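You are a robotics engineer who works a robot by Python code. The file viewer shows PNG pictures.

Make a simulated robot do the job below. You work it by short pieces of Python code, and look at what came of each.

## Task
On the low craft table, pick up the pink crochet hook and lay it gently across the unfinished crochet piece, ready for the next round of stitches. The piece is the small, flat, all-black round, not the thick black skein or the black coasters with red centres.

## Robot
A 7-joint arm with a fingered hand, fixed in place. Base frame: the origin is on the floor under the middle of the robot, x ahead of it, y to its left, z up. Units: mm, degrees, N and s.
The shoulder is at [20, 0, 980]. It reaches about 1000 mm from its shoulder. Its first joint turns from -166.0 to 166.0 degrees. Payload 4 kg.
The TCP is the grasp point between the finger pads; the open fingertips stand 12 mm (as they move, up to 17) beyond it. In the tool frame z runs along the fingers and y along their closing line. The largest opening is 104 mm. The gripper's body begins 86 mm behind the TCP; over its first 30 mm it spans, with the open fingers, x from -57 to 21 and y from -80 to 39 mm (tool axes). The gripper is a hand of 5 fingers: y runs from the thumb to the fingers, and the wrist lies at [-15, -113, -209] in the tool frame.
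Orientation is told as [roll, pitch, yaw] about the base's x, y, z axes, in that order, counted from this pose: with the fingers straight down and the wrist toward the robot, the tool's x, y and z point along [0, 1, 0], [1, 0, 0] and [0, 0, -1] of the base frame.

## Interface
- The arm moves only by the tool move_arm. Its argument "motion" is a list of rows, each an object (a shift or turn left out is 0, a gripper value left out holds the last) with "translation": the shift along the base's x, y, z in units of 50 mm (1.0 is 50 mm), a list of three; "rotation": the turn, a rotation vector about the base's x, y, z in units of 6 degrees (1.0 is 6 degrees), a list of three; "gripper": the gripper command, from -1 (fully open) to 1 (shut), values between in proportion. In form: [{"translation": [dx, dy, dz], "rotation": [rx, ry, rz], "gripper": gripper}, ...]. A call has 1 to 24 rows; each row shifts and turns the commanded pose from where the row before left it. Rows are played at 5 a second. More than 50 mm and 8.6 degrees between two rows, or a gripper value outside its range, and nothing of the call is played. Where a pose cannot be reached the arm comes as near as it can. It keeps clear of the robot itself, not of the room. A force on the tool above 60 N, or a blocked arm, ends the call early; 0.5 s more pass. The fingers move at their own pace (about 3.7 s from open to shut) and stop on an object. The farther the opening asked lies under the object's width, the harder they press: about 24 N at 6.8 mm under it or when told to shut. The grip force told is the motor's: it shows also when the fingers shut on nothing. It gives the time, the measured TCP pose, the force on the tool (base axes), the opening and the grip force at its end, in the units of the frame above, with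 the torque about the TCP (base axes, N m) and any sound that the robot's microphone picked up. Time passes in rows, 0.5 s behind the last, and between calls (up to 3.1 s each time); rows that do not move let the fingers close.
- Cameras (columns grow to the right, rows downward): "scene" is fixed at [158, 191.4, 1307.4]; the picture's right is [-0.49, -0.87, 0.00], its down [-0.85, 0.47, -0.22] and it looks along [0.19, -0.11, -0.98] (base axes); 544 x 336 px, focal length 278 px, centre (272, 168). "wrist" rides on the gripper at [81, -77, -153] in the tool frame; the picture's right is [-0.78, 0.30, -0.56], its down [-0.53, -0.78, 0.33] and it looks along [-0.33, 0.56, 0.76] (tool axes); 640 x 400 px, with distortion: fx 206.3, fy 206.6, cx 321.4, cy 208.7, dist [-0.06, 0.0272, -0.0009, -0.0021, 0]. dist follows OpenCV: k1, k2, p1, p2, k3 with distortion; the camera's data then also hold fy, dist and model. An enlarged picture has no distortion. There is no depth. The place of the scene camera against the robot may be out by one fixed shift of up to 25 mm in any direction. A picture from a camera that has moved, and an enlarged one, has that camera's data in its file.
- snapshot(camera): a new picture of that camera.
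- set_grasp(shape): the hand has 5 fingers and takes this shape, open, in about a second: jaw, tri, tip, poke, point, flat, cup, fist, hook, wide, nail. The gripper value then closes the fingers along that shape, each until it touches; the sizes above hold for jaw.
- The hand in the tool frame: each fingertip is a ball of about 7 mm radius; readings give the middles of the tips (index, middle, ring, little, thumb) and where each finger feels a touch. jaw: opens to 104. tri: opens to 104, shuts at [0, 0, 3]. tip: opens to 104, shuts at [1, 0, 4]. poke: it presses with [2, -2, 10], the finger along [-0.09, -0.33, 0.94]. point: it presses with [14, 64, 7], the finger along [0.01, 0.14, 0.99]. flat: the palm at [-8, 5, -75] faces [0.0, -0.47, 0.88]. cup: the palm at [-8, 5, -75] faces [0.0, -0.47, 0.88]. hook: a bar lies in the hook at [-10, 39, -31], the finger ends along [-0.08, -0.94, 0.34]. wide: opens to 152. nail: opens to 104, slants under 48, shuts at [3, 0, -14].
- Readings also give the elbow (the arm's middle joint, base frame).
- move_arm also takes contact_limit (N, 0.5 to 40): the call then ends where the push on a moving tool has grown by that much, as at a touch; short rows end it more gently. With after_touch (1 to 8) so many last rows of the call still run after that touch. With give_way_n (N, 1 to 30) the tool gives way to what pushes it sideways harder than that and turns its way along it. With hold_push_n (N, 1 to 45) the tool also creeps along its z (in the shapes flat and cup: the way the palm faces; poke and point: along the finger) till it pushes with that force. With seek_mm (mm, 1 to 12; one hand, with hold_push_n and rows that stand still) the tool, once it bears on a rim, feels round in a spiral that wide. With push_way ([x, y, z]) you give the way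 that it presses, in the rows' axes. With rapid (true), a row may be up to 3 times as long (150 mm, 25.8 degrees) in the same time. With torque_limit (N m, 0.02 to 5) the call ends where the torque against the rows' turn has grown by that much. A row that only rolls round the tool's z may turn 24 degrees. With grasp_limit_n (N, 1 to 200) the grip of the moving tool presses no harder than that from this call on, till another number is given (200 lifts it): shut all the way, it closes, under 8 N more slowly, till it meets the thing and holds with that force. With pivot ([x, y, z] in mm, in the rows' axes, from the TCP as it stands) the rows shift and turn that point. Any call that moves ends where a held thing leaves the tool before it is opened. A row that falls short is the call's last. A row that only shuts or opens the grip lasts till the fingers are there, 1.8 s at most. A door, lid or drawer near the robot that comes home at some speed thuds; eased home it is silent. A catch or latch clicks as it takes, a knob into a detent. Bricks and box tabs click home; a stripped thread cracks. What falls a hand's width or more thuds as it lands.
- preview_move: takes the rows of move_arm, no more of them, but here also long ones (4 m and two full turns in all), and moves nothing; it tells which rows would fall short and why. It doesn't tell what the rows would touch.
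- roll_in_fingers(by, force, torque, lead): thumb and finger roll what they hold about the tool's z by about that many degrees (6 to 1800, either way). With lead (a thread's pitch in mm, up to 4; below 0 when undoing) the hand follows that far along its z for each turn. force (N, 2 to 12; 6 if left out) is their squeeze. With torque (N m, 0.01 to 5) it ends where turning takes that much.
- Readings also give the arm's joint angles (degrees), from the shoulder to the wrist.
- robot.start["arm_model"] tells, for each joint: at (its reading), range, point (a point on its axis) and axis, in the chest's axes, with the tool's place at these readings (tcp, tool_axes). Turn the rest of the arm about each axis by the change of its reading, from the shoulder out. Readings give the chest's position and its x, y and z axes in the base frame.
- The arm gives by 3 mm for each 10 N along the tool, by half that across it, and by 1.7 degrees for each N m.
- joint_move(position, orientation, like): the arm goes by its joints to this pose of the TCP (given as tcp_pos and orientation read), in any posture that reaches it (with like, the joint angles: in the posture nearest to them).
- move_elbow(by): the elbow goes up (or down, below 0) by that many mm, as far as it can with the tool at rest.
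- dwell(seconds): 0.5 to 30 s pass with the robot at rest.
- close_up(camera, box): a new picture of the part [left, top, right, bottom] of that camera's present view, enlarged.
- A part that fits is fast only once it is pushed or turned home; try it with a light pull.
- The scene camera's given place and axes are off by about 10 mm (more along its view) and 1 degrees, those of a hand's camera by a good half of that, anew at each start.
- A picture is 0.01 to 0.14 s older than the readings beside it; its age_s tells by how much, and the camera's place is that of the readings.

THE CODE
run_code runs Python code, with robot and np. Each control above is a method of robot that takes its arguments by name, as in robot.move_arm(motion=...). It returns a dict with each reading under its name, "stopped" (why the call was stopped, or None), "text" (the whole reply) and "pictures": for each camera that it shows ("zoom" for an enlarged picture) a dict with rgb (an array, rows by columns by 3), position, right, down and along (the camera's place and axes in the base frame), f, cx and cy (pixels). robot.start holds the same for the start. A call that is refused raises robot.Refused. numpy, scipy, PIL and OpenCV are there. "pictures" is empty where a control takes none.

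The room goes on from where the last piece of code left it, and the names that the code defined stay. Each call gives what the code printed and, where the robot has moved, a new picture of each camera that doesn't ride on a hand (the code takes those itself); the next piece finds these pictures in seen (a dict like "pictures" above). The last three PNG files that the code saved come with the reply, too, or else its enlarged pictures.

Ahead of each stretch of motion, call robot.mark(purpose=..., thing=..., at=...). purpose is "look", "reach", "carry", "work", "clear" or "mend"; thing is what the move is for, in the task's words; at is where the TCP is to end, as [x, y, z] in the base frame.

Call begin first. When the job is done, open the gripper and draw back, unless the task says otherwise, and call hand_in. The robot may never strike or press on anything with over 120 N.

Request:
begin()

```text
The code runs in /workdir/runs/start0.
time: 0.0
tcp_pos: [498.7, -200.4, 596.2]
orientation: [0.0, 0.0, 0.0]
wrist_force: [-0.1, -1.2, 0.3]
torque: [0.01, 0.0, -0.01]
gripper_width: 103.5
grasp_force: 0.1
shape: jaw
fingertips: [[6.5, 57.6, 3.2], [-10.9, 58.3, 3.6], [-27.6, 59.0, -0.2], [-43.1, 57.8, -18.8], [-0.3, -58.4, 2.1]]
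joint angles: [45.5, 61.6, 17.5, 105.5, -28.3, -16.9, -11.7]
elbow: [255.3, -238.8, 1159.7]
chest position: [0.2, -0.9, 980.0]
chest axes: [[1.0, 0.0, 0.0], [0.0, 1.0, 0.0], [0.0, 0.0, 1.0]]
at 0 s; pictures: scene
```

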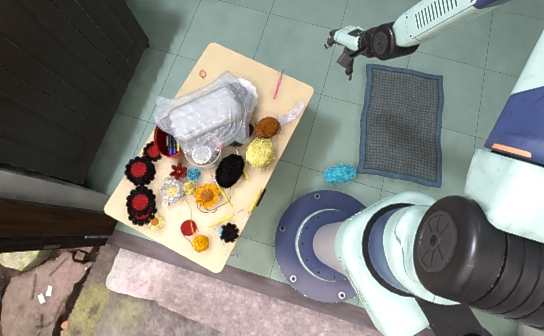

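```python
from PIL import Image
print(robot.start.keys())
s=robot.start['pictures']['scene']
print({k:v for k,v in s.items() if k!='rgb'})
print(robot.start['arm_model'])
r=robot.close_up(camera='scene',box=[90,30,330,290]); z=r['pictures']['zoom']; Image.fromarray(z['rgb']).save('a.png'); print({k:v for k,v in z.items() if k!='rgb'}, z['rgb'].shape)
r=robot.close_up(camera='scene',box=[240,55,330,130]); z1=r['pictures']['zoom']; Image.fromarray(z1['rgb']).save('b.png'); print({k:v for k,v in z1.items() if k!='rgb'}, z1['rgb'].shape)
r=robot.close_up(camera='scene',box=[190,190,280,265]); z2=r['pictures']['zoom']; Image.fromarray(z2['rgb']).save('c.png'); print({k:v for k,v in z2.items() if k!='rgb'}, z2['rgb'].shape)
```

```text
dict_keys(['stopped', 'text', 'time', 'tcp_pos', 'orientation', 'wrist_force', 'torque', 'gripper_width', 'grasp_force', 'shape', 'fingertips', 'joint angles', 'elbow', 'chest position', 'chest axes', 'pictures', 'arm_model'])
{'position': array([ 158. ,  191.4, 1307.4]), 'right': array([-0.4864, -0.8737,  0.    ]), 'down': array([-0.8522,  0.4745, -0.2204]), 'along': array([ 0.1926, -0.1072, -0.9754]), 'f': 277.7, 'cx': 272.0, 'cy': 168.0, 'age_s': 0.028}
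{'at': [45.55, 61.6, 17.53, 105.49, -28.32, -16.89, -11.7], 'range': [[-164.0, 164.0], [-84.0, 118.0], [-147.0, 147.0], [2.0, 152.0], [-164.0, 164.0], [-115.0, 115.0], [-172.0, 172.0]], 'point': [[20.0, 0.0, -190.0], [20.0, 0.0, 0.0], [90.2, -71.6, 54.2], [254.1, -238.6, 180.7], [296.5, -231.4, 67.0], [386.6, -216.2, -174.7], [428.7, -216.2, -230.6]], 'axis': [[0.0, 0.0, -1.0], [0.7138, 0.7003, 0.0], [0.616, -0.6279, 0.4756], [0.5804, 0.7701, 0.2649], [0.3487, 0.0589, -0.9354], [0.1619, 0.9792, 0.122], [0.6018, 0.0, -0.7986]], 'slides': [False, False, False, False, False, False, False], 'tcp': [500.1, -201.2, -383.9], 'tool_axes': [[0.0, 1.0, 0.0], [1.0, 0.0, 0.0], [0.0, 0.0, -1.0]]}
{'position': array([ 158. ,  191.4, 1307.4]), 'right': array([-0.4864, -0.8737,  0.    ]), 'down': array([-0.8522,  0.4745, -0.2204]), 'along': array([ 0.1926, -0.1072, -0.9754]), 'f': 358.9, 'cx': 351.5, 'cy': 178.3, 'age_s': 0.028} (336, 544, 3)
{'position': array([ 158. ,  191.4, 1307.4]), 'right': array([-0.4864, -0.8737,  0.    ]), 'down': array([-0.8522,  0.4745, -0.2204]), 'along': array([ 0.1926, -0.1072, -0.9754]), 'f': 1244.1, 'cx': 213.8, 'cy': 506.2, 'age_s': 0.028} (336, 544, 3)
{'position': array([ 158. ,  191.4, 1307.4]), 'right': array([-0.4864, -0.8737,  0.    ]), 'down': array([-0.8522,  0.4745, -0.2204]), 'along': array([ 0.1926, -0.1072, -0.9754]), 'f': 1244.1, 'cx': 437.8, 'cy': -98.6, 'age_s': 0.028} (336, 544, 3)
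at 0 s; pictures: a.png, b.png, c.png
```

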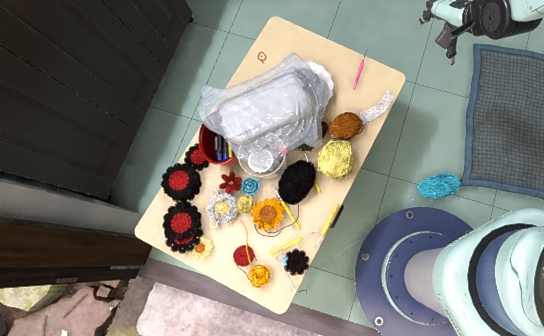

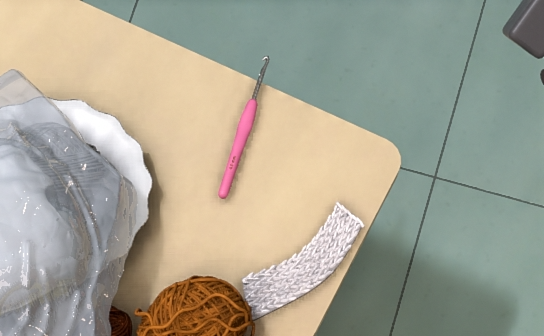

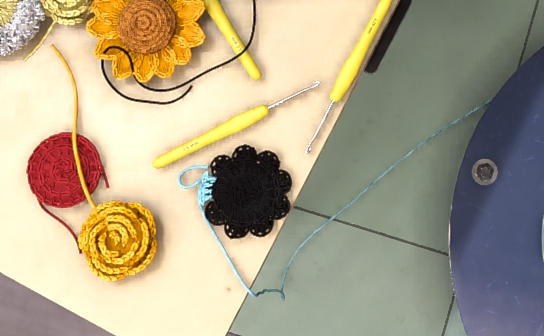

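```python
import cv2
r=robot.snapshot(camera='wrist'); w0=r['pictures']['wrist']; Image.fromarray(w0['rgb']).resize((1280,800),Image.LANCZOS).save('a.png'); print({k:v for k,v in w0.items() if k!='rgb'})
def ray(c,u,v):
    if 'dist' in c and c['dist'] is not None:
        K=np.array([[c['f'],0,c['cx']],[0,c.get('fy',c['f']),c['cy']],[0,0,1.]])
        x,y=cv2.undistortPointsIter(np.array([[[u,v]]],float),K,np.array(c['dist'],float),None,None,(3,100,1e-9))[0,0]
    else:
        x=(u-c['cx'])/c['f']; y=(v-c['cy'])/c['f']
    d=np.array(c['along'])+x*np.array(c['right'])+y*np.array(c['down'])
    return np.array(c['position'],float), d/np.linalg.norm(d)
def onz(c,u,v,z):
    p,d=ray(c,u,v); return p+d*(z-p[2])/d[2]
for zz in (300,350,400,450):
    print(zz, onz(z1,223,197,zz).round(), onz(z1,267,57,zz).round(), onz(z2,247,191,zz).round())
```

```text
{'position': array([ 423.1, -120.9,  749.2]), 'right': array([ 0.296 , -0.7764,  0.5564]), 'down': array([-0.7768, -0.5346, -0.3329]), 'along': array([ 0.5559, -0.3337, -0.7614]), 'f': 206.3, 'cx': 321.4, 'cy': 208.7, 'fy': 206.6, 'dist': array([-0.06  ,  0.0272, -0.0009, -0.0021,  0.    ]), 'model': 'radial', 'age_s': 0.053}
300 [597. -62. 300.] [ 697. -164.  300.] [226. 326. 300.]
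350 [575. -49. 350.] [ 670. -146.  350.] [222. 319. 350.]
400 [553. -37. 400.] [ 644. -129.  400.] [219. 313. 400.]
450 [531. -24. 450.] [ 617. -111.  450.] [215. 306. 450.]
at 0 s; pictures: a.png
```

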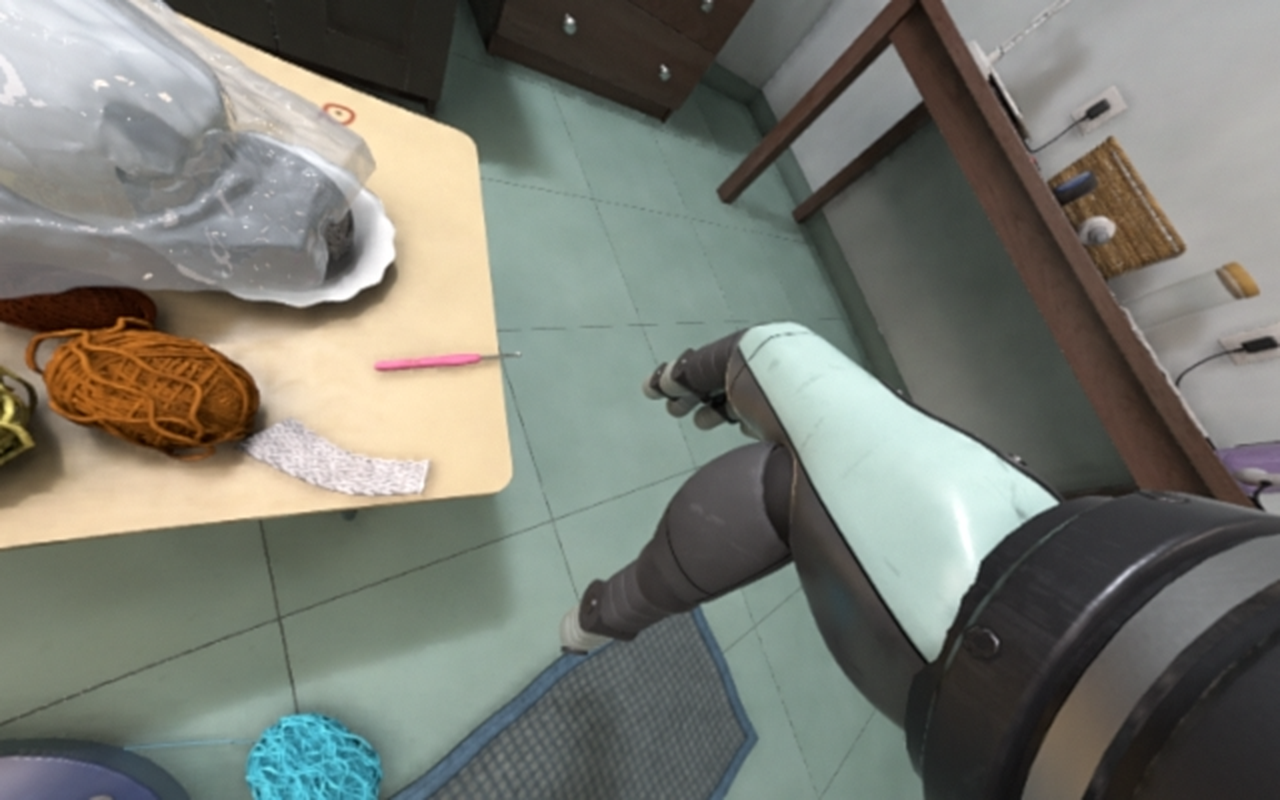

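```python
r=robot.close_up(camera='wrist',box=[170,145,280,215]); wz=r['pictures']['zoom']; Image.fromarray(wz['rgb']).save('a.png'); print({k:v for k,v in wz.items() if k!='rgb'})
def tri(*rays):
    A=np.zeros((3,3));b=np.zeros(3)
    for p,d in rays:
        M=np.eye(3)-np.outer(d,d);A+=M;b+=M@p
    x=np.linalg.solve(A,b)
    return x.round(1),[round(float(np.linalg.norm((np.eye(3)-np.outer(d,d))@(x-p))),1) for p,d in rays]
print('butt',tri(ray(z1,223,197),ray(w0,375/2,367/2)))
print('tip',tri(ray(z1,267,57),ray(w0,521/2,354/2)))
print('neck',tri(ray(z1,253,100),ray(w0,481/2,357/2)))
print('knit',tri(ray(z1,338,202),ray(w0,430/2,460/2)))
print('knit',tri(ray(z1,364,224),ray(w0,423/2,492/2)))
print('ring',tri(ray(s,203,74),ray(w0,339/2,114/2)))
```

```text
{'position': array([ 423.1, -120.9,  749.2]), 'right': array([ 0.296 , -0.7764,  0.5564]), 'down': array([-0.7768, -0.5346, -0.3329]), 'along': array([ 0.5559, -0.3337, -0.7614]), 'f': 1144.0, 'cx': 864.1, 'cy': 360.6, 'age_s': 0.053}
butt (array([566.5, -40.4, 388.1]), [7.6, 7.6])
tip (array([ 643.2, -127.2,  412.1]), [5.6, 5.6])
neck (array([ 620.7, -100.7,  403.8]), [6.5, 6.5])
knit (array([ 520.7, -118. ,  385.1]), [9.6, 9.6])
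knit (array([ 497.9, -128.6,  374.6]), [10.2, 10.2])
ring (array([780.7, 137.9, 382. ]), [3.8, 3.8])
at 0 s; pictures: a.png
```

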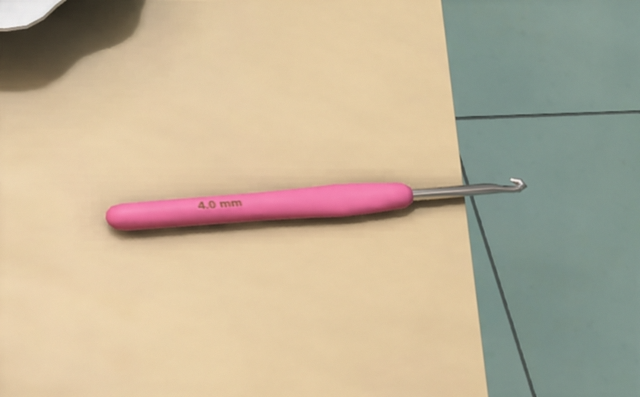

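```python
def proj(c,P):
    P=np.asarray(P,float); q=P-np.array(c['position'])
    x=q@np.array(c['right']); y=q@np.array(c['down']); zz=q@np.array(c['along'])
    x=x/zz;y=y/zz
    if 'dist' in c:
        k1,k2,p1,p2,k3=c['dist']; r2=x*x+y*y; g=1+k1*r2+k2*r2*r2+k3*r2**3
        x,y=x*g+2*p1*x*y+p2*(r2+2*x*x), y*g+p1*(r2+2*y*y)+2*p2*x*y
    return np.stack([c['cx']+c['f']*x,c['cy']+c.get('fy',c['f'])*y],-1)
def ortho(c,x0,x1,y0,y1,zz,sc=3,step=50):
    xs=np.arange(x1,x0,-1/sc); ys=np.arange(y1,y0,-1/sc)
    X,Y=np.meshgrid(xs,ys,indexing='ij'); uv=proj(c,np.stack([X,Y,np.full_like(X,zz)],-1)).astype(np.float32)
    im=cv2.remap(np.ascontiguousarray(c['rgb']),uv[...,0],uv[...,1],cv2.INTER_CUBIC)
    for x in range(int(np.ceil(x0/step))*step,int(x1),step):
        v=int((x1-x)*sc); cv2.line(im,(0,v),(im.shape[1],v),(0,120,255),1); cv2.putText(im,f'x{x}',(2,v-2),0,.45,(255,0,0),1)
    for y in range(int(np.ceil(y0/step))*step,int(y1),step):
        u=int((y1-y)*sc); cv2.line(im,(u,0),(u,im.shape[0]),(0,120,255),1); cv2.putText(im,f'y{y}',(u+2,12),0,.45,(255,0,0),1)
    return im
Image.fromarray(ortho(z,100,900,-200,700,395,1,100)).save('a.png')
Image.fromarray(ortho(z1,450,750,-200,100,395,3)).save('b.png')
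Image.fromarray(ortho(z2,100,400,170,470,395,3)).save('c.png')
print(robot.preview_move(motion=[{'translation':[2,2.4,-1.8],'rotation':[0,0,43/6]},{'translation':[0,0,-2.2]},{'translation':[0,0,3]},{'translation':[-7.6,7.9,0]},{'translation':[0,0,-3]}])['text'])
```

```text
every row is in reach
fingertips at the last pose, as now bent (base frame): [[258.0, 358.0, 393.0], [271.0, 346.0, 392.0], [282.0, 334.0, 396.0], [291.0, 321.0, 415.0], [177.0, 274.0, 394.0]]
at 0 s; pictures: scene, a.png, b.png, c.png
```

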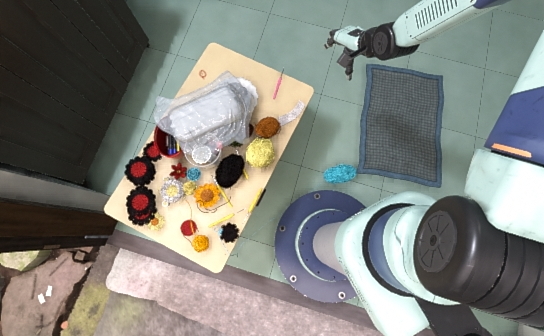

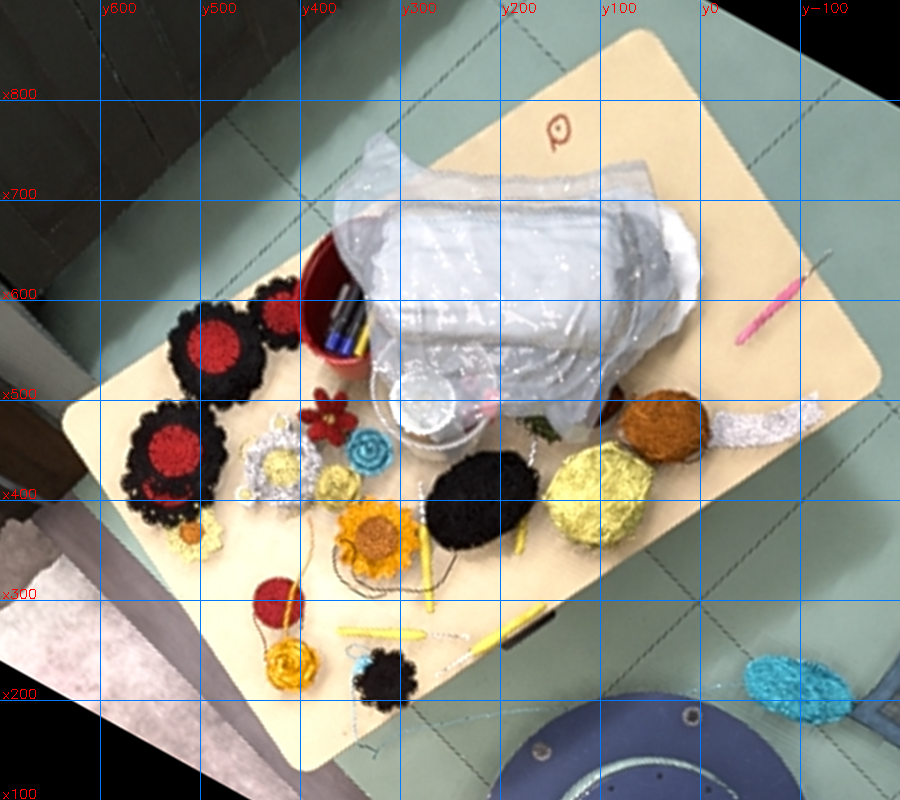

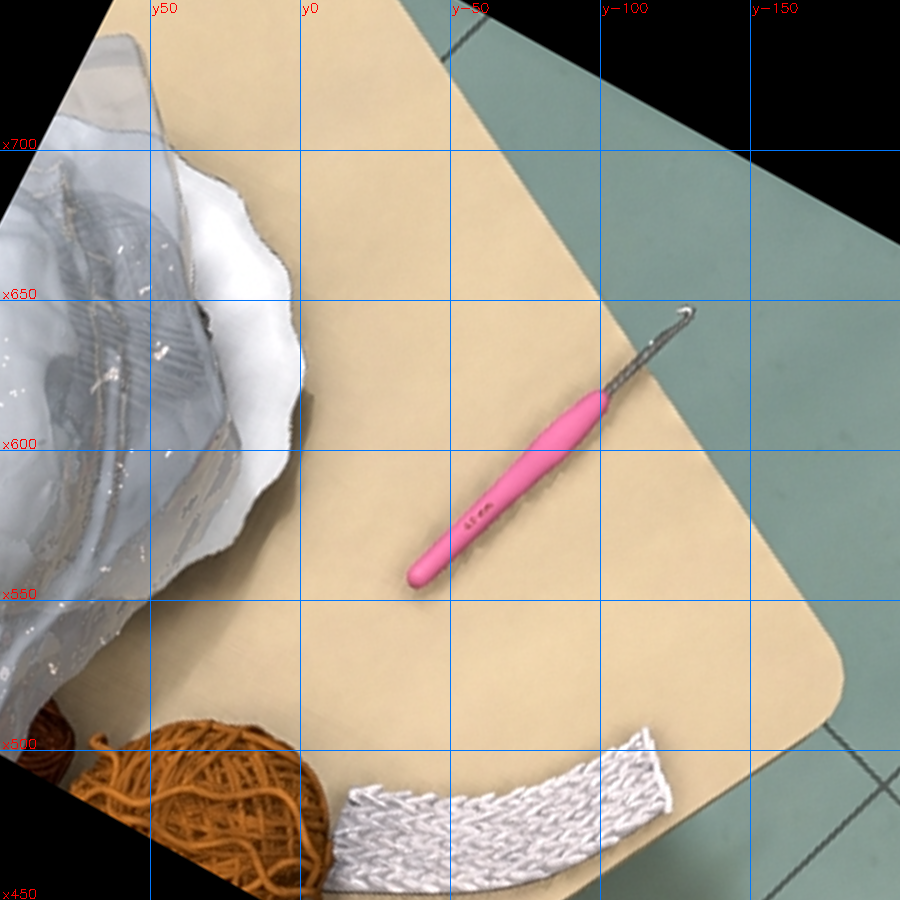

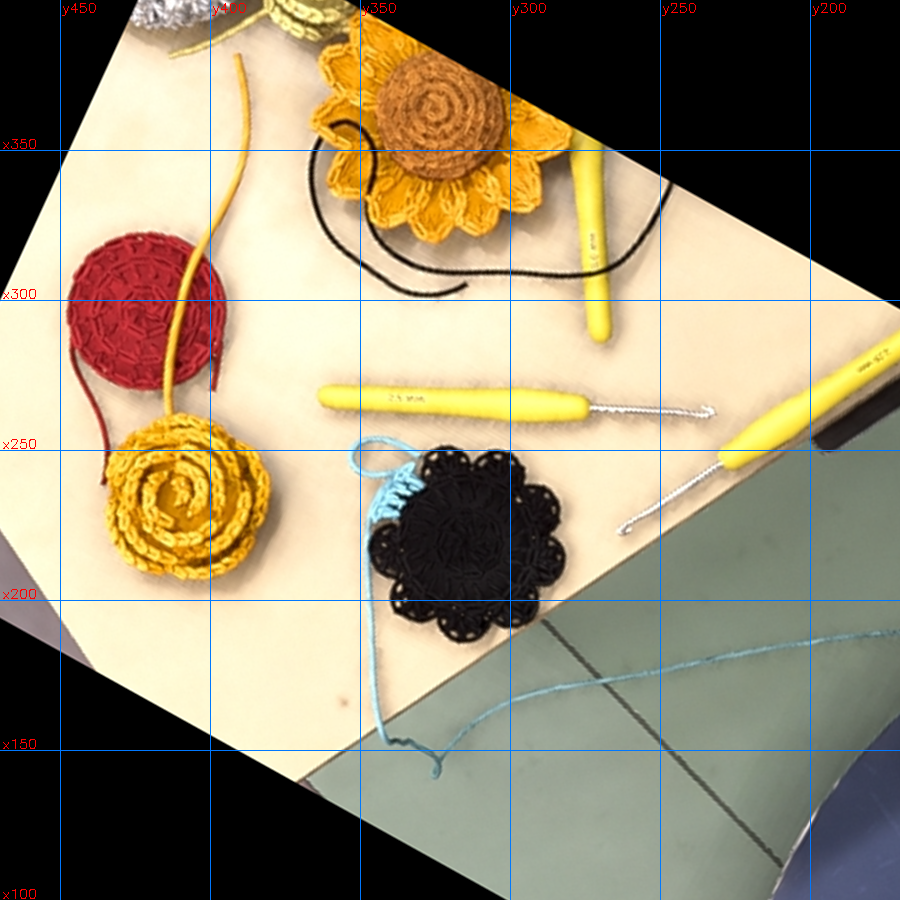

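```python
from scipy.spatial.transform import Rotation as Rot
cmd=np.array([498.7,-200.4,596.2]); cyaw=0.0; cg=-1.0
def gw(w): return 1-2*w/104
def rows_to(P,yaw=None,g=None,n=8):
    yaw=cyaw if yaw is None else yaw; g=cg if g is None else g
    t=np.linspace(0,1,n+1); e=3*t**2-2*t**3; e=0.7*e+0.3*t
    d=np.array(P,float)-cmd
    return [{'translation':list(d*(e[i+1]-e[i])/50),'rotation':[0,0,(yaw-cyaw)*(e[i+1]-e[i])/6],'gripper':float(g)} for i in range(n)]
def go(P,yaw=None,g=None,n=8,**kw):
    global cmd,cyaw,cg
    r=robot.move_arm(motion=rows_to(P,yaw,g,n),**kw)
    cmd=np.array(P,float) if r['stopped'] is None else np.array(r['tcp_pos'],float)
    if yaw is not None: cyaw=yaw
    if g is not None: cg=g
    print(r['text']); return r
robot.mark(purpose='reach',thing='pink crochet hook',at=[592,-76,475])
r=robot.set_grasp(shape='nail'); print(r['text'])
r=go([592,-76,475],43,gw(28),n=12)
r1=robot.snapshot(camera='wrist'); w1=r1['pictures']['wrist']; print({k:v for k,v in w1.items() if k!='rgb'})
Image.fromarray(w1['rgb']).resize((1280,800),Image.LANCZOS).save('a.png')
```

```text
time: 0.9
tcp_pos: [498.6, -200.4, 596.2]
orientation: [0.0, 0.0, 0.0]
wrist_force: [0.3, 0.2, 0.1]
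torque: [0.03, -0.02, 0.01]
gripper_width: 102.9
grasp_force: 0.1
shape: nail
fingertips: [[0.6, 57.5, 3.1], [-8.8, -4.0, -42.0], [-25.3, -8.4, -49.5], [-37.3, -8.9, -54.8], [-0.3, -58.4, 2.1]]
joint angles: [45.5, 61.6, 17.5, 105.5, -28.3, -16.9, -11.7]
elbow: [255.3, -238.8, 1159.7]
chest position: [0.2, -0.9, 980.0]
chest axes: [[1.0, 0.0, 0.0], [0.0, 1.0, 0.0], [0.0, 0.0, 1.0]]
time: 3.8
tcp_pos: [592.2, -78.3, 474.9]
orientation: [0.1, 0.1, 42.8]
wrist_force: [0.2, -0.2, 0.2]
torque: [0.02, 0.04, 0.02]
gripper_width: 27.1
grasp_force: 0.1
shape: nail
fingertips: [[2.1, 21.2, -14.3], [-9.4, -3.6, -47.3], [-25.6, -7.2, -54.8], [-36.8, -7.8, -62.0], [2.1, -21.6, -15.0]]
joint angles: [52.6, 99.9, 54.0, 74.7, -59.2, 20.0, -43.9]
elbow: [245.4, -298.1, 913.9]
joints allow a turn about the tool's z of: [90.0, -130.0]
chest position: [0.2, -0.9, 980.0]
chest axes: [[1.0, 0.0, 0.0], [0.0, 1.0, 0.0], [0.0, 0.0, 1.0]]
{'position': array([480.2, -71.5, 629.3]), 'right': array([ 0.7465, -0.3691,  0.5537]), 'down': array([-0.2071, -0.9197, -0.3338]), 'along': array([ 0.6323,  0.1345, -0.7629]), 'f': 206.3, 'cx': 321.4, 'cy': 208.7, 'fy': 206.6, 'dist': array([-0.06  ,  0.0272, -0.0009, -0.0021,  0.    ]), 'model': 'radial', 'age_s': 0.042}
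at 4 s; pictures: scene, a.png
```

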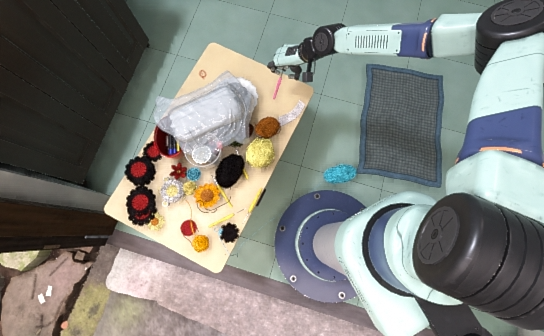

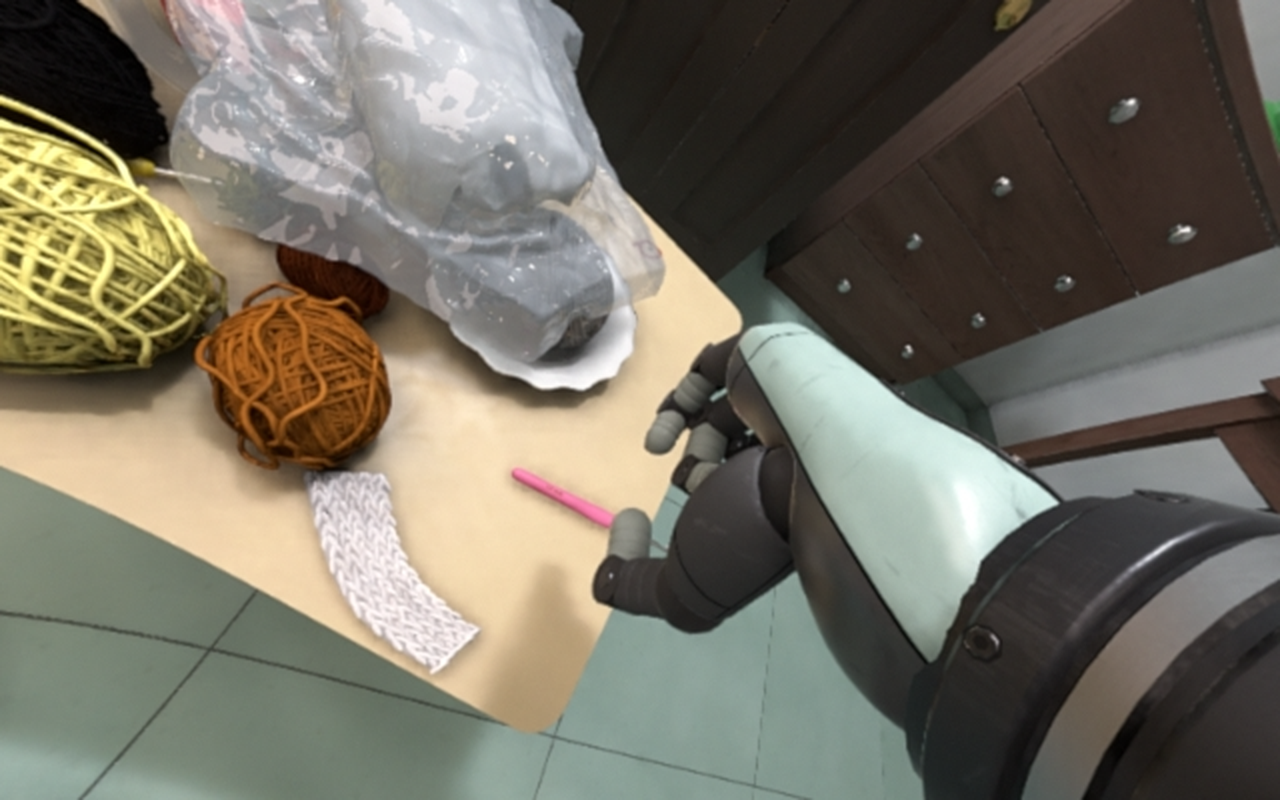

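```python
R0=np.array([[0,1,0],[1,0,0],[0,0,-1.]]).T
def Rt(r): return Rot.from_euler('xyz',r['orientation'],degrees=True).as_matrix()@R0
def tips(r): return np.array(r['tcp_pos'])+np.array(r['fingertips'])@Rt(r).T
ra=robot.close_up(camera='wrist',box=[240,200,360,290]); wz1=ra['pictures']['zoom']; print(ra['text'])
im=wz1['rgb'].copy()
T=tips(r); print(T.round(1))
for t in (T[0],T[4]):
    u,v=proj(wz1,t); dd=(t-wz1['position'])@wz1['along']; cv2.circle(im,(int(round(u)),int(round(v))),int(7*wz1['f']/dd),(255,0,0),1); print(u,v)
Image.fromarray(im).resize((1280,800),Image.LANCZOS).save('a.png')
rb=robot.close_up(camera='wrist',box=[110,225,290,345]); wz1b=rb['pictures']['zoom']; Image.fromarray(wz1b['rgb']).resize((1280,800),Image.LANCZOS).save('b.png')
rc=robot.close_up(camera='scene',box=[240,45,330,115]); z3=rc['pictures']['zoom']; im=z3['rgb'].copy()
for t in (T[0],T[4]):
    u,v=proj(z3,t); dd=(t-z3['position'])@z3['along']; cv2.circle(im,(int(round(u)),int(round(v))),int(7*z3['f']/dd),(255,0,0),1); print(u,v)
Image.fromarray(im).resize((1088,672),Image.LANCZOS).save('c.png')
print(wz1['rgb'].shape,wz1b['rgb'].shape)
print('butt',tri(ray(wz,106,217),ray(w1,512/2,471/2)))
print('knit',tri(ray(w1,480/2,629/2),ray(w0,430/2,460/2)))
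print('knit',tri(ray(w1,434/2,672/2),ray(w0,423/2,492/2)))
print('floor',tri(ray(w1,211/2,649/2),ray(w0,279/2,619/2)))
```

```text
4.35 times; it has an f, cx and cy of its own
[[ 606.4  -62.4  489.2]
 [ 596.1  -87.6  522.2]
 [ 604.4 -102.   529.7]
 [ 611.6 -110.6  536.8]
 [ 575.   -91.4  489.9]]
477.286022728214 96.42837437533811
419.329747795336 286.0808808370734
214.89734571348225 119.34313251841803
274.6428751709562 136.20978738663524
(397, 640, 3) (397, 640, 3)
butt (array([564.8, -42.5, 407.8]), [1.8, 1.8])
knit (array([ 529.7, -114.8,  381.4]), [1.8, 1.8])
knit (array([ 504.6, -123.7,  379.6]), [2.3, 2.3])
floor (array([372.2, -71.6,  46.1]), [0.2, 0.2])
at 4 s; pictures: a.png, b.png, c.png
```

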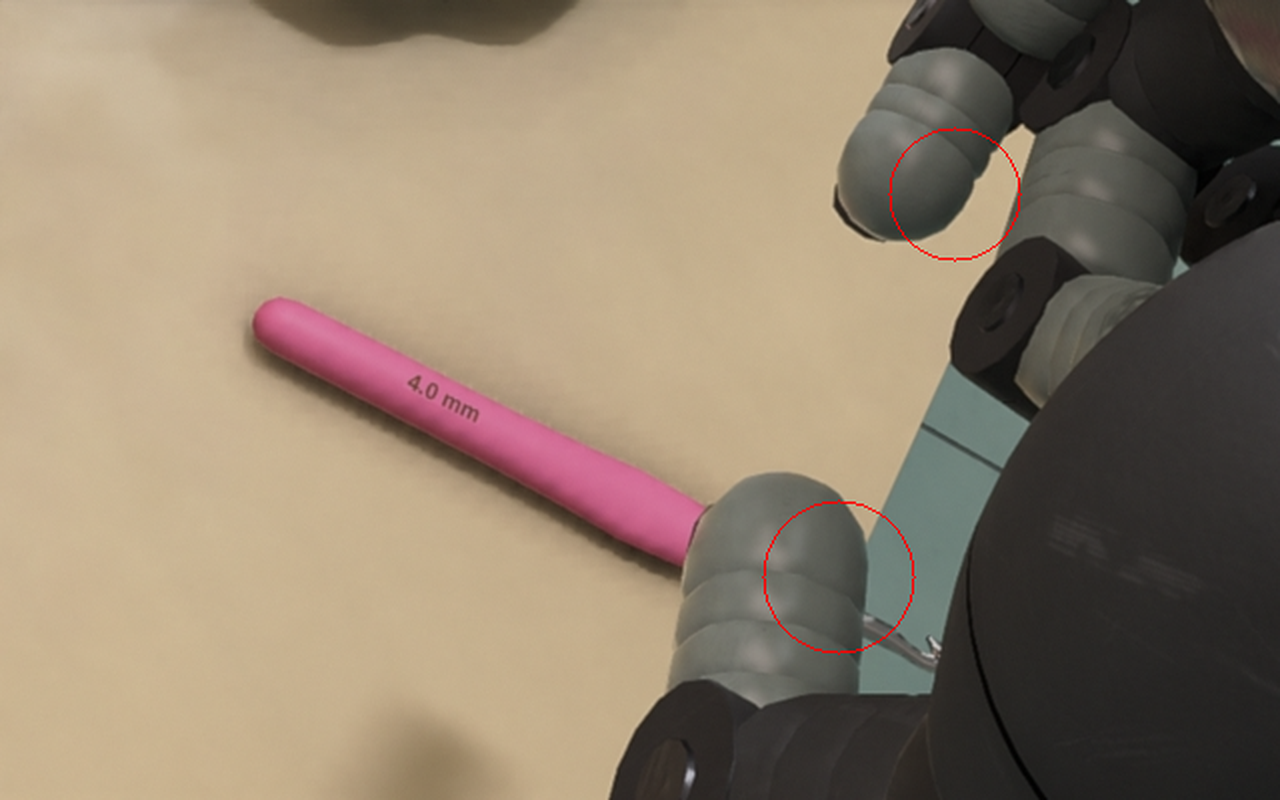

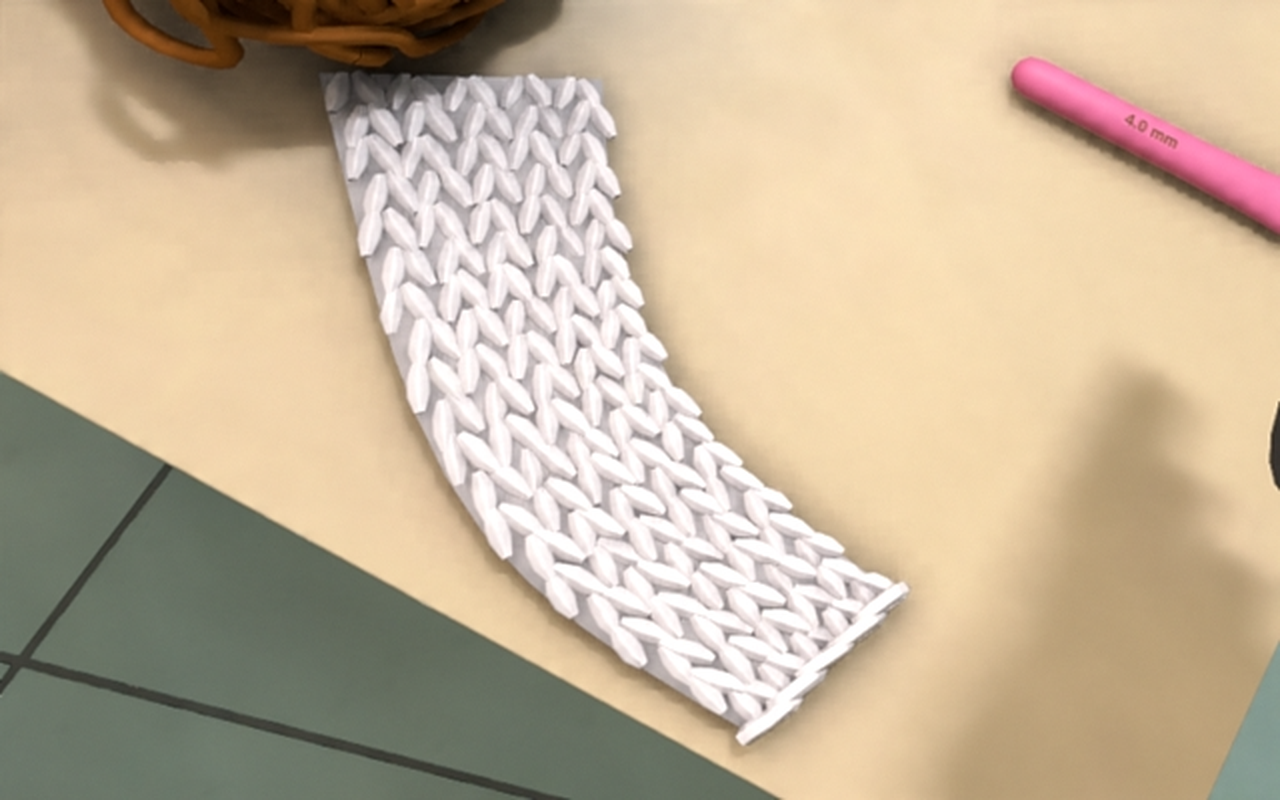

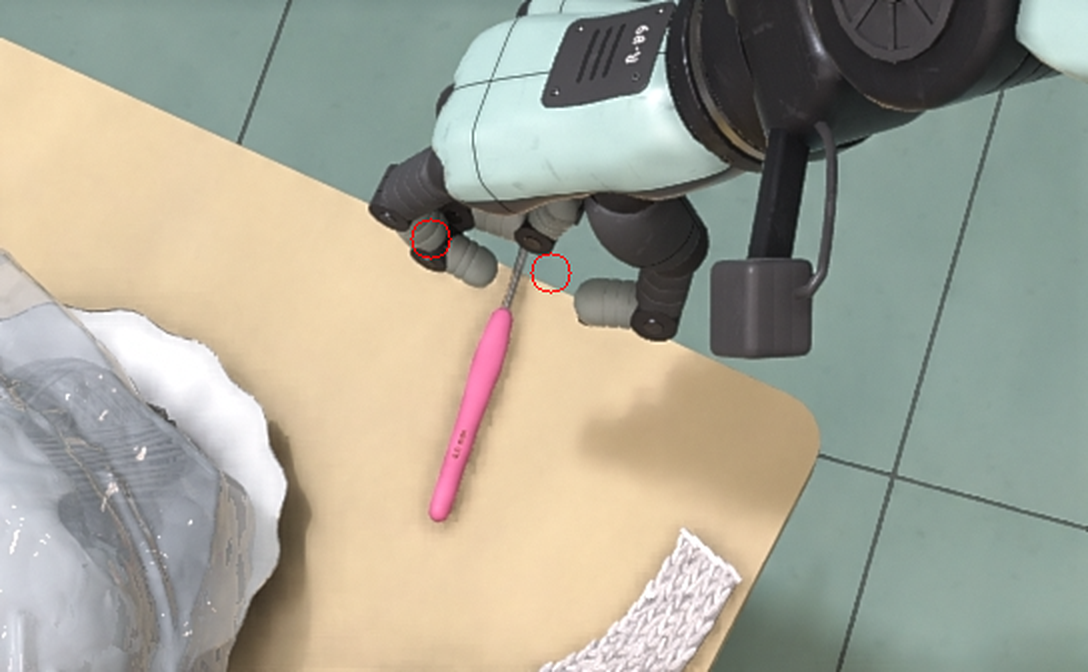

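```python
def crops(c,pts,h=12,sc=10):
    out=[]
    for (u,v) in pts:
        M=np.array([[sc,0,h*sc-sc*u],[0,sc,h*sc-sc*v]],float)
        im=cv2.warpAffine(np.ascontiguousarray(c['rgb']),M,(2*h*sc,2*h*sc),flags=cv2.INTER_CUBIC)
        cv2.drawMarker(im,(h*sc,h*sc),(255,0,0),0,12,1); cv2.putText(im,f'{u:.1f},{v:.1f}',(3,14),0,.5,(0,0,255),1); out.append(im)
    while len(out)%5: out.append(np.zeros_like(out[0]))
    return np.vstack([np.hstack(out[i:i+5]) for i in range(0,len(out),5)])
p0=[(139.3,309.3),(275.8,260.3),(319.3,161.8),(296.8,99.3),(214.7,229.8),(211.3,245.8),(146,209.5),(121.5,223),(169.5,56.5),(200,190)]
Image.fromarray(crops(w0,p0)).save('a.png')
for p in p0[:4]:
    P=onz(w0,*p,0); print(P.round(),proj(s,P).round(1),proj(w1,P).round(1))
rc=robot.close_up(camera='scene',box=[180,0,400,136]); z4=rc['pictures']['zoom']; Image.fromarray(z4['rgb']).resize((1088,672),Image.LANCZOS).save('b.png')
rc=robot.close_up(camera='scene',box=[262,85,362,147]); z5=rc['pictures']['zoom']; Image.fromarray(z5['rgb']).resize((1088,672),Image.LANCZOS).save('c.png')
```

```text
[369. -68.   0.] [297.5 165. ] [108.9 320.9]
[ 651. -350.    0.] [317.3  92.4] [278.1 365.5]
[1214. -342.    0.] [263.4  11.6] [388.4 277.6]
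[1504.  -67.    0.] [195.7  -6.5] [396.4 207.6]
at 4 s; pictures: a.png, b.png, c.png
```

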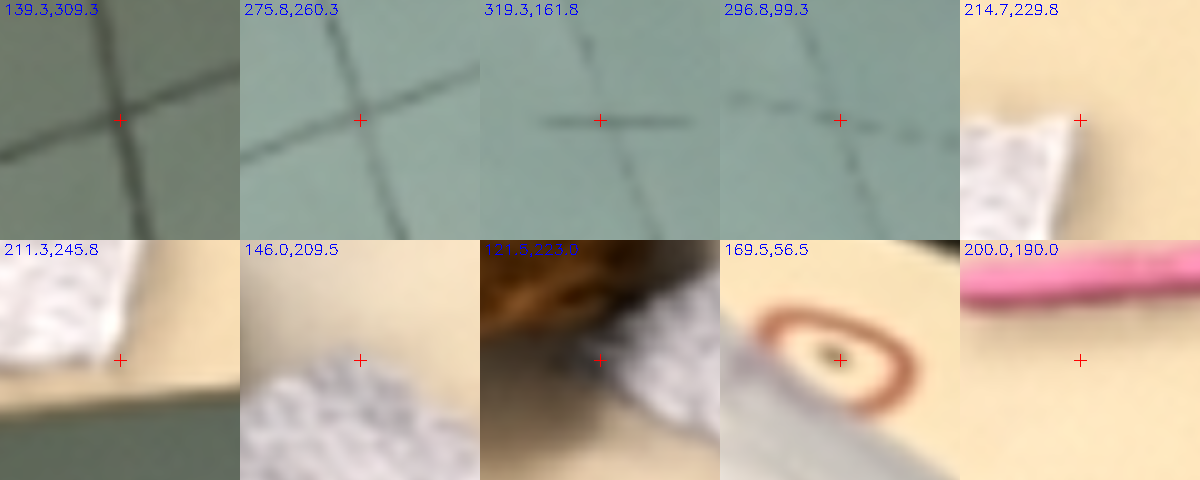

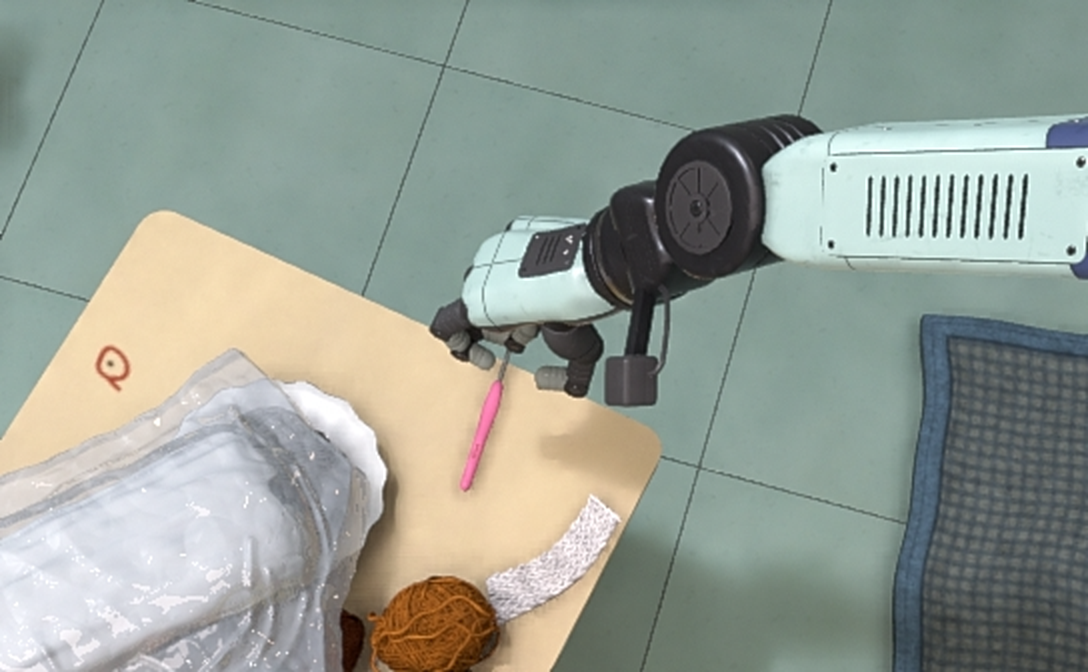

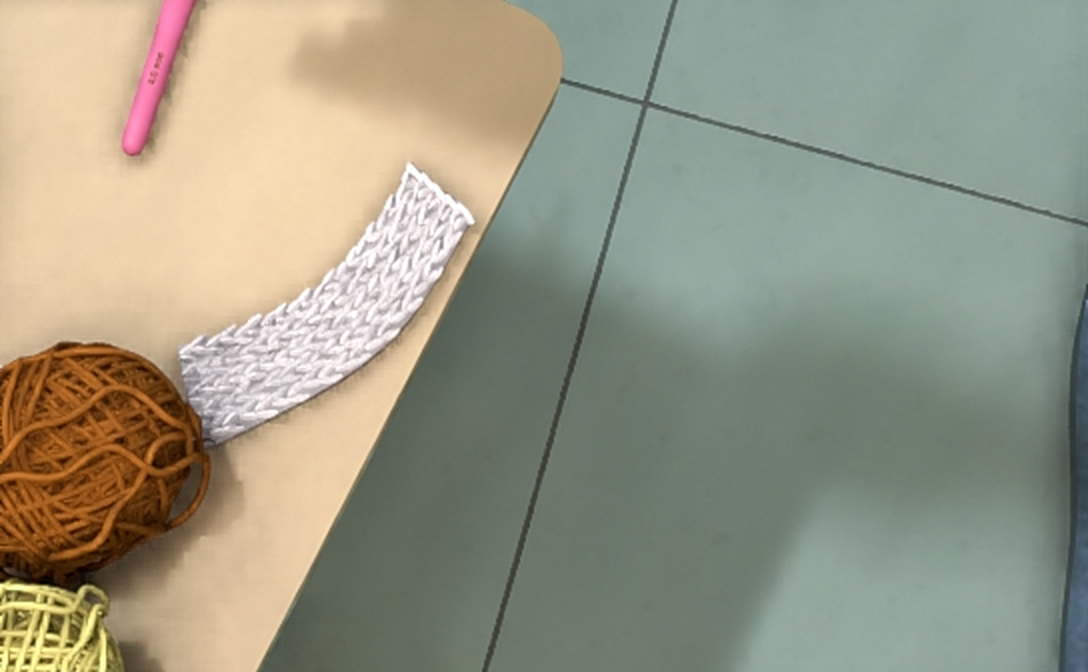

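```python
rc=robot.close_up(camera='scene',box=[255,140,355,202]); z6=rc['pictures']['zoom']; Image.fromarray(z6['rgb']).resize((1088,672),Image.LANCZOS).save('a.png')
rc=robot.close_up(camera='wrist',box=[230,305,370,392]); wz1c=rc['pictures']['zoom']; Image.fromarray(wz1c['rgb']).resize((1280,794),Image.LANCZOS).save('b.png');print(wz1c['rgb'].shape)
rc=robot.close_up(camera='scene',box=[215,180,420,310]); z7=rc['pictures']['zoom']; Image.fromarray(z7['rgb']).resize((1088,672),Image.LANCZOS).save('c.png')
```

```text
(397, 640, 3)
at 4 s; pictures: a.png, b.png, c.png
```

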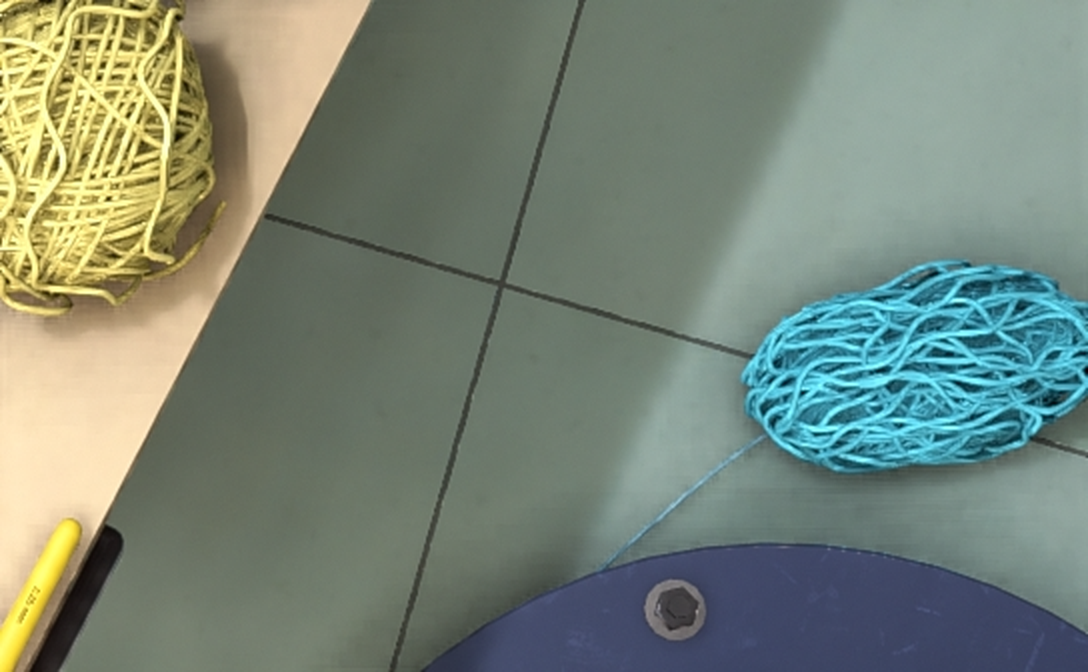

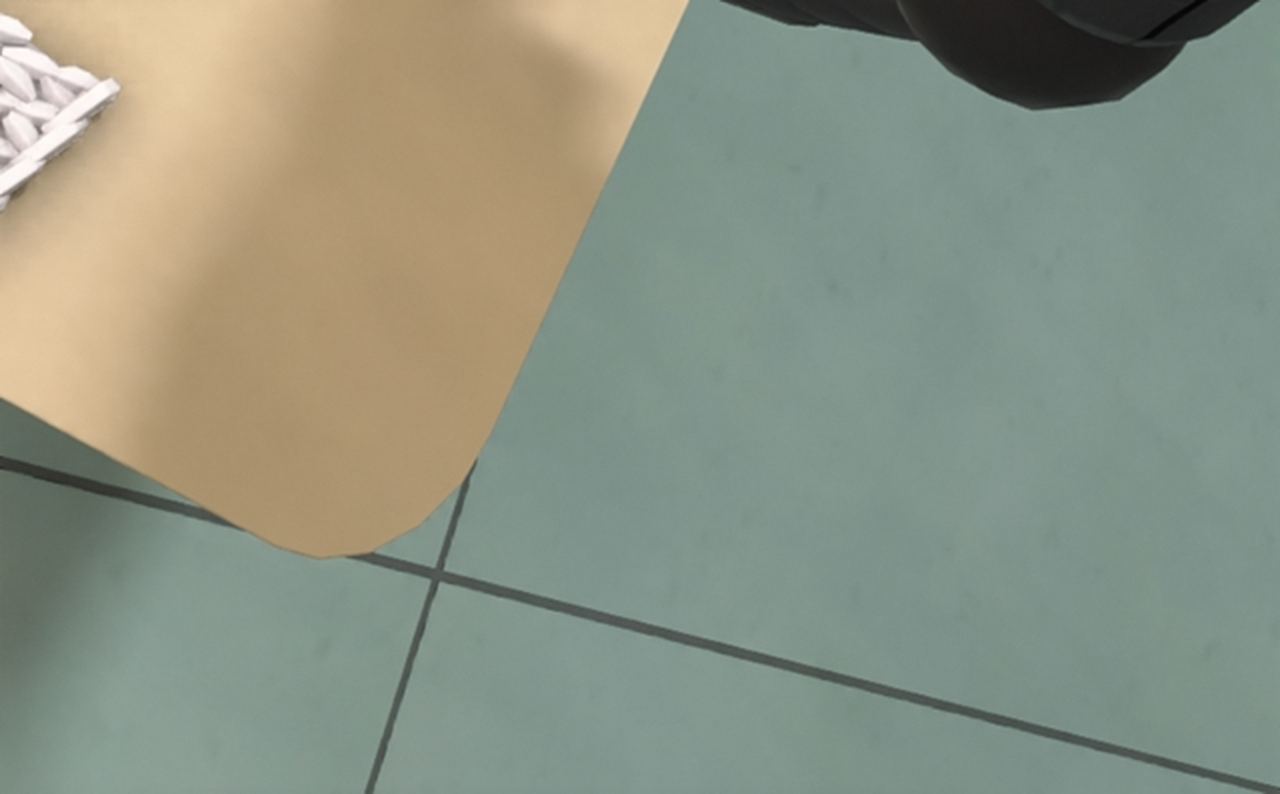

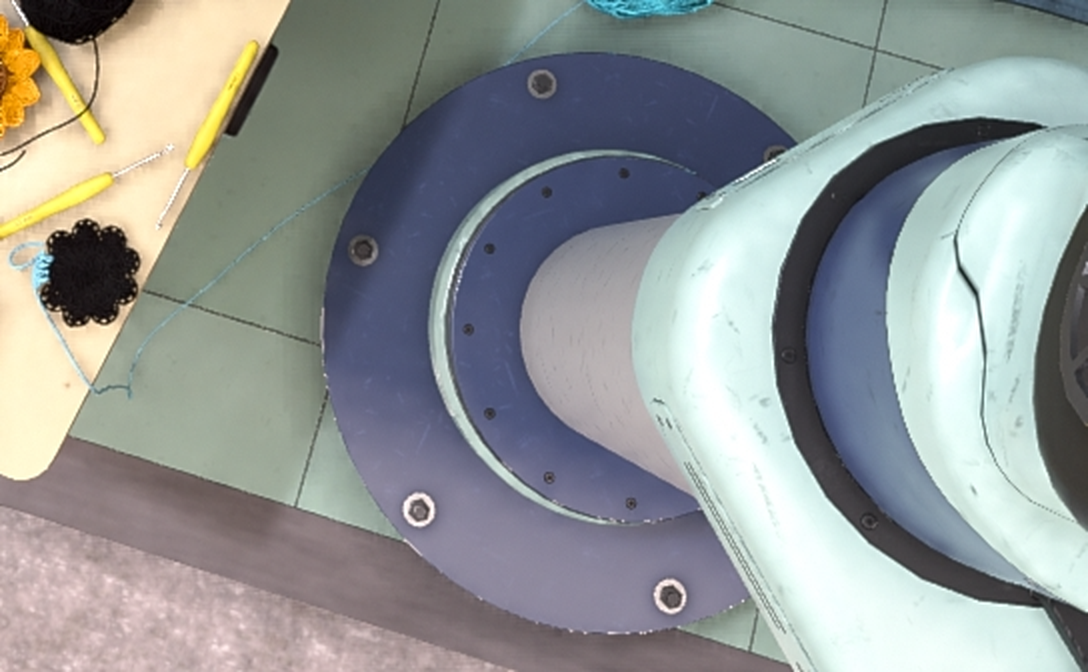

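```python
from scipy.optimize import least_squares
def corr(c,p):
    B=np.array([c['right'],c['down'],c['along']]).T
    B2=B@Rot.from_rotvec(np.radians(p[3:6])).as_matrix()
    d=dict(c); d['position']=np.array(c['position'])+B@p[:3]; d['right'],d['down'],d['along']=B2.T; return d
def h2(u,v,sy=2): return ((u+.5)/2-.5,(v+.5)/sy-.5)
k=800/397
obs={
'f1':[(w0,(139.4,309.0),.4),(z6,h2(503,286),1),(wz1b,h2(22,661,k),1)],
'f2':[(w0,(275.8,260.3),.4),(z5,h2(646,103),1),(wz1c,h2(437,575),1)],
'f3':[(w0,(319.9,162),.5),(z4,h2(444,66),1)],
'k1':[(w0,(214.0,229.4),.5),(z5,h2(409,164),1.5),(wz1b,h2(904,586,k),1.5)],
'k2':[(w0,(210.2,246.4),.5),(z5,h2(472,222),1.5),(wz1b,h2(741,740,k),1.5)],
'k3':[(w0,(146.3,207.9),.8),(z5,h2(178,348),2),(wz1b,h2(602,78,k),2)],
'dot':[(w0,(168.7,56.1),.4),(z4,h2(110.5,364),1)],
'butt':[(wz,(120,217),2),(z3,h2(438.5,511),1),(wz1,h2(279,323,k),1.5)],
'txt':[(wz,(220,204),2),(z3,h2(460,445),1.5),(wz1,h2(443,398,k),2)],
'neck':[(wz,(412,195),2),(z3,h2(505,310),1)],
'tip':[(wz,(524,184),2),(z1,(267.5,57.5),1.2)],
'idx':[(z3,h2(478,267),1),(wz1,h2(905,175,k),2)],
'thb':[(z3,h2(596,302),1.5),(wz1,h2(778,555,k),6)],
}
known={'idx':T[0],'thb':T[4]}
floor={'f1','f2','f3'}
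def is_scene(c): return abs(c['position'][2]-1307.4)<1
bolts=[h2(541,84),h2(362,249),h2(419,510),h2(670,596)]
def solve(verbose=True):
    names=list(obs)
    x0=np.concatenate([np.zeros(12)]+[known[n] if n in known else tri(*[ray(c,*uv) for c,uv,_ in obs[n]])[0] for n in names])
    def res(x,pr=False):
        o=list(x[:3]/15)+list(x[3:6]/0.8)+list(x[6:9]/5)+list(x[9:12]/0.6)
        P={n:x[12+3*i:15+3*i] for i,n in enumerate(names)}
        for n in names:
            for c,uv,sg in obs[n]:
                cc=corr(c,x[:6] if is_scene(c) else x[6:12]); e=proj(cc,P[n])-uv
                sg2=np.hypot(sg,0 if is_scene(c) or n in known else c['f']*0.003)
                o+=list(e/sg2)
                if pr: print('  ',n,(e/sg2).round(1),end='')
            if pr: print(' ->',P[n].round(1))
            if n in known: o+=list((P[n]-known[n])/1.0)
            if n in floor: o.append(P[n][2]/1.0)
        o.append((P['k1'][2]-P['k2'][2])/1); o.append((P['k1'][2]-3-P['dot'][2])/2); o.append((P['k3'][2]-1-P['dot'][2])/2)
        o.append((P['butt'][2]-4.5-P['dot'][2])/1); o.append((P['neck'][2]-5-P['dot'][2])/1.5); o.append((P['tip'][2]-5-P['dot'][2])/2)
        return np.array(o)
    so=least_squares(res,x0); res(so.x,verbose)
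    cov=np.linalg.inv(so.jac.T@so.jac); sd=np.sqrt(np.diag(cov))
    return so.x,{n:so.x[12+3*i:15+3*i] for i,n in enumerate(names)},{n:sd[12+3*i:15+3*i] for i,n in enumerate(names)}
X,P,SD=solve(); print(X[:12].round(2),SD['txt'])
d=P['neck']-P['butt']; print(np.degrees(np.arctan2(d[1],d[0])),np.linalg.norm(d),np.linalg.norm(P['tip']-P['butt']))
B=np.array([onz(corr(z7,X[:6]),*b,20) for b in bolts]); print(B.round(1),(B[0]+B[3])/2)
print('piece',onz(corr(z2,X[:6]),247,191,P['dot'][2]+4))
```

```text
f1 [0.4 0. ]   f1 [-0.2 -0.1]   f1 [-0.4 -0.1] -> [ 3.708e+02 -7.770e+01 -1.000e-01]
   f2 [ 0.4 -0.2]   f2 [0.2 0. ]   f2 [-0.3 -0.3] -> [ 654.7 -358.2    0. ]
   f3 [0.6 0.3]   f3 [-0.3  0.2] -> [1217.8 -353.     0. ]
   k1 [0.5 0.5]   k1 [-0.4  0.3]   k1 [ 0.  -0.1] -> [ 539.7 -122.   355.5]
   k2 [-0.6  0.4]   k2 [ 0.4 -0.1]   k2 [ 0.4 -0.2] -> [ 510.6 -131.4  355.5]
   k3 [-0.6  0.4]   k3 [-0.2  0. ]   k3 [0.5 0.3] -> [518.1 -19.6 353.2]
   dot [0.2 0.1]   dot [-0.2  0.3] -> [813.6 153.6 351.8]
   butt [-0.1 -0.4]   butt [0.5 0.1]   butt [ 0.2 -0.3] -> [591.  -41.6 356.1]
   txt [-0.1  0. ]   txt [-0. -0.]   txt [0.1 0.1] -> [611.1 -61.4 358.9]
   neck [-0.3 -0.4]   neck [ 0.3 -0.1] -> [ 655.7 -106.   356.5]
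   tip [-0.8  0.2]   tip [ 0.2 -0.5] -> [ 686.  -136.   356.5]
   idx [-0.2  0. ]   idx [ 0.  -0.1] -> [606.1 -62.8 489.1]
   thb [-0.4  0.1]   thb [-0.   0.3] -> [575.  -91.6 490.1]
[-9.99 -0.42 -4.25  0.41  0.01 -1.09  5.3   3.29  4.28  0.13  0.   -0.36] [2.2085549  1.10876443 4.2186383 ]
-44.89811838938846 91.29644921543296 133.945922559651
[[ 208.5  -67.8   20. ]
 [ 156.5  144.5   20. ]
 [ -55.7  204.9   20. ]
 [-213.5   52.6   20. ]] [-2.50775423 -7.60140466 20.        ]
piece [228.00408707 322.24953225 355.84050616]
at 4 s; pictures: none, as the robot has not moved
```

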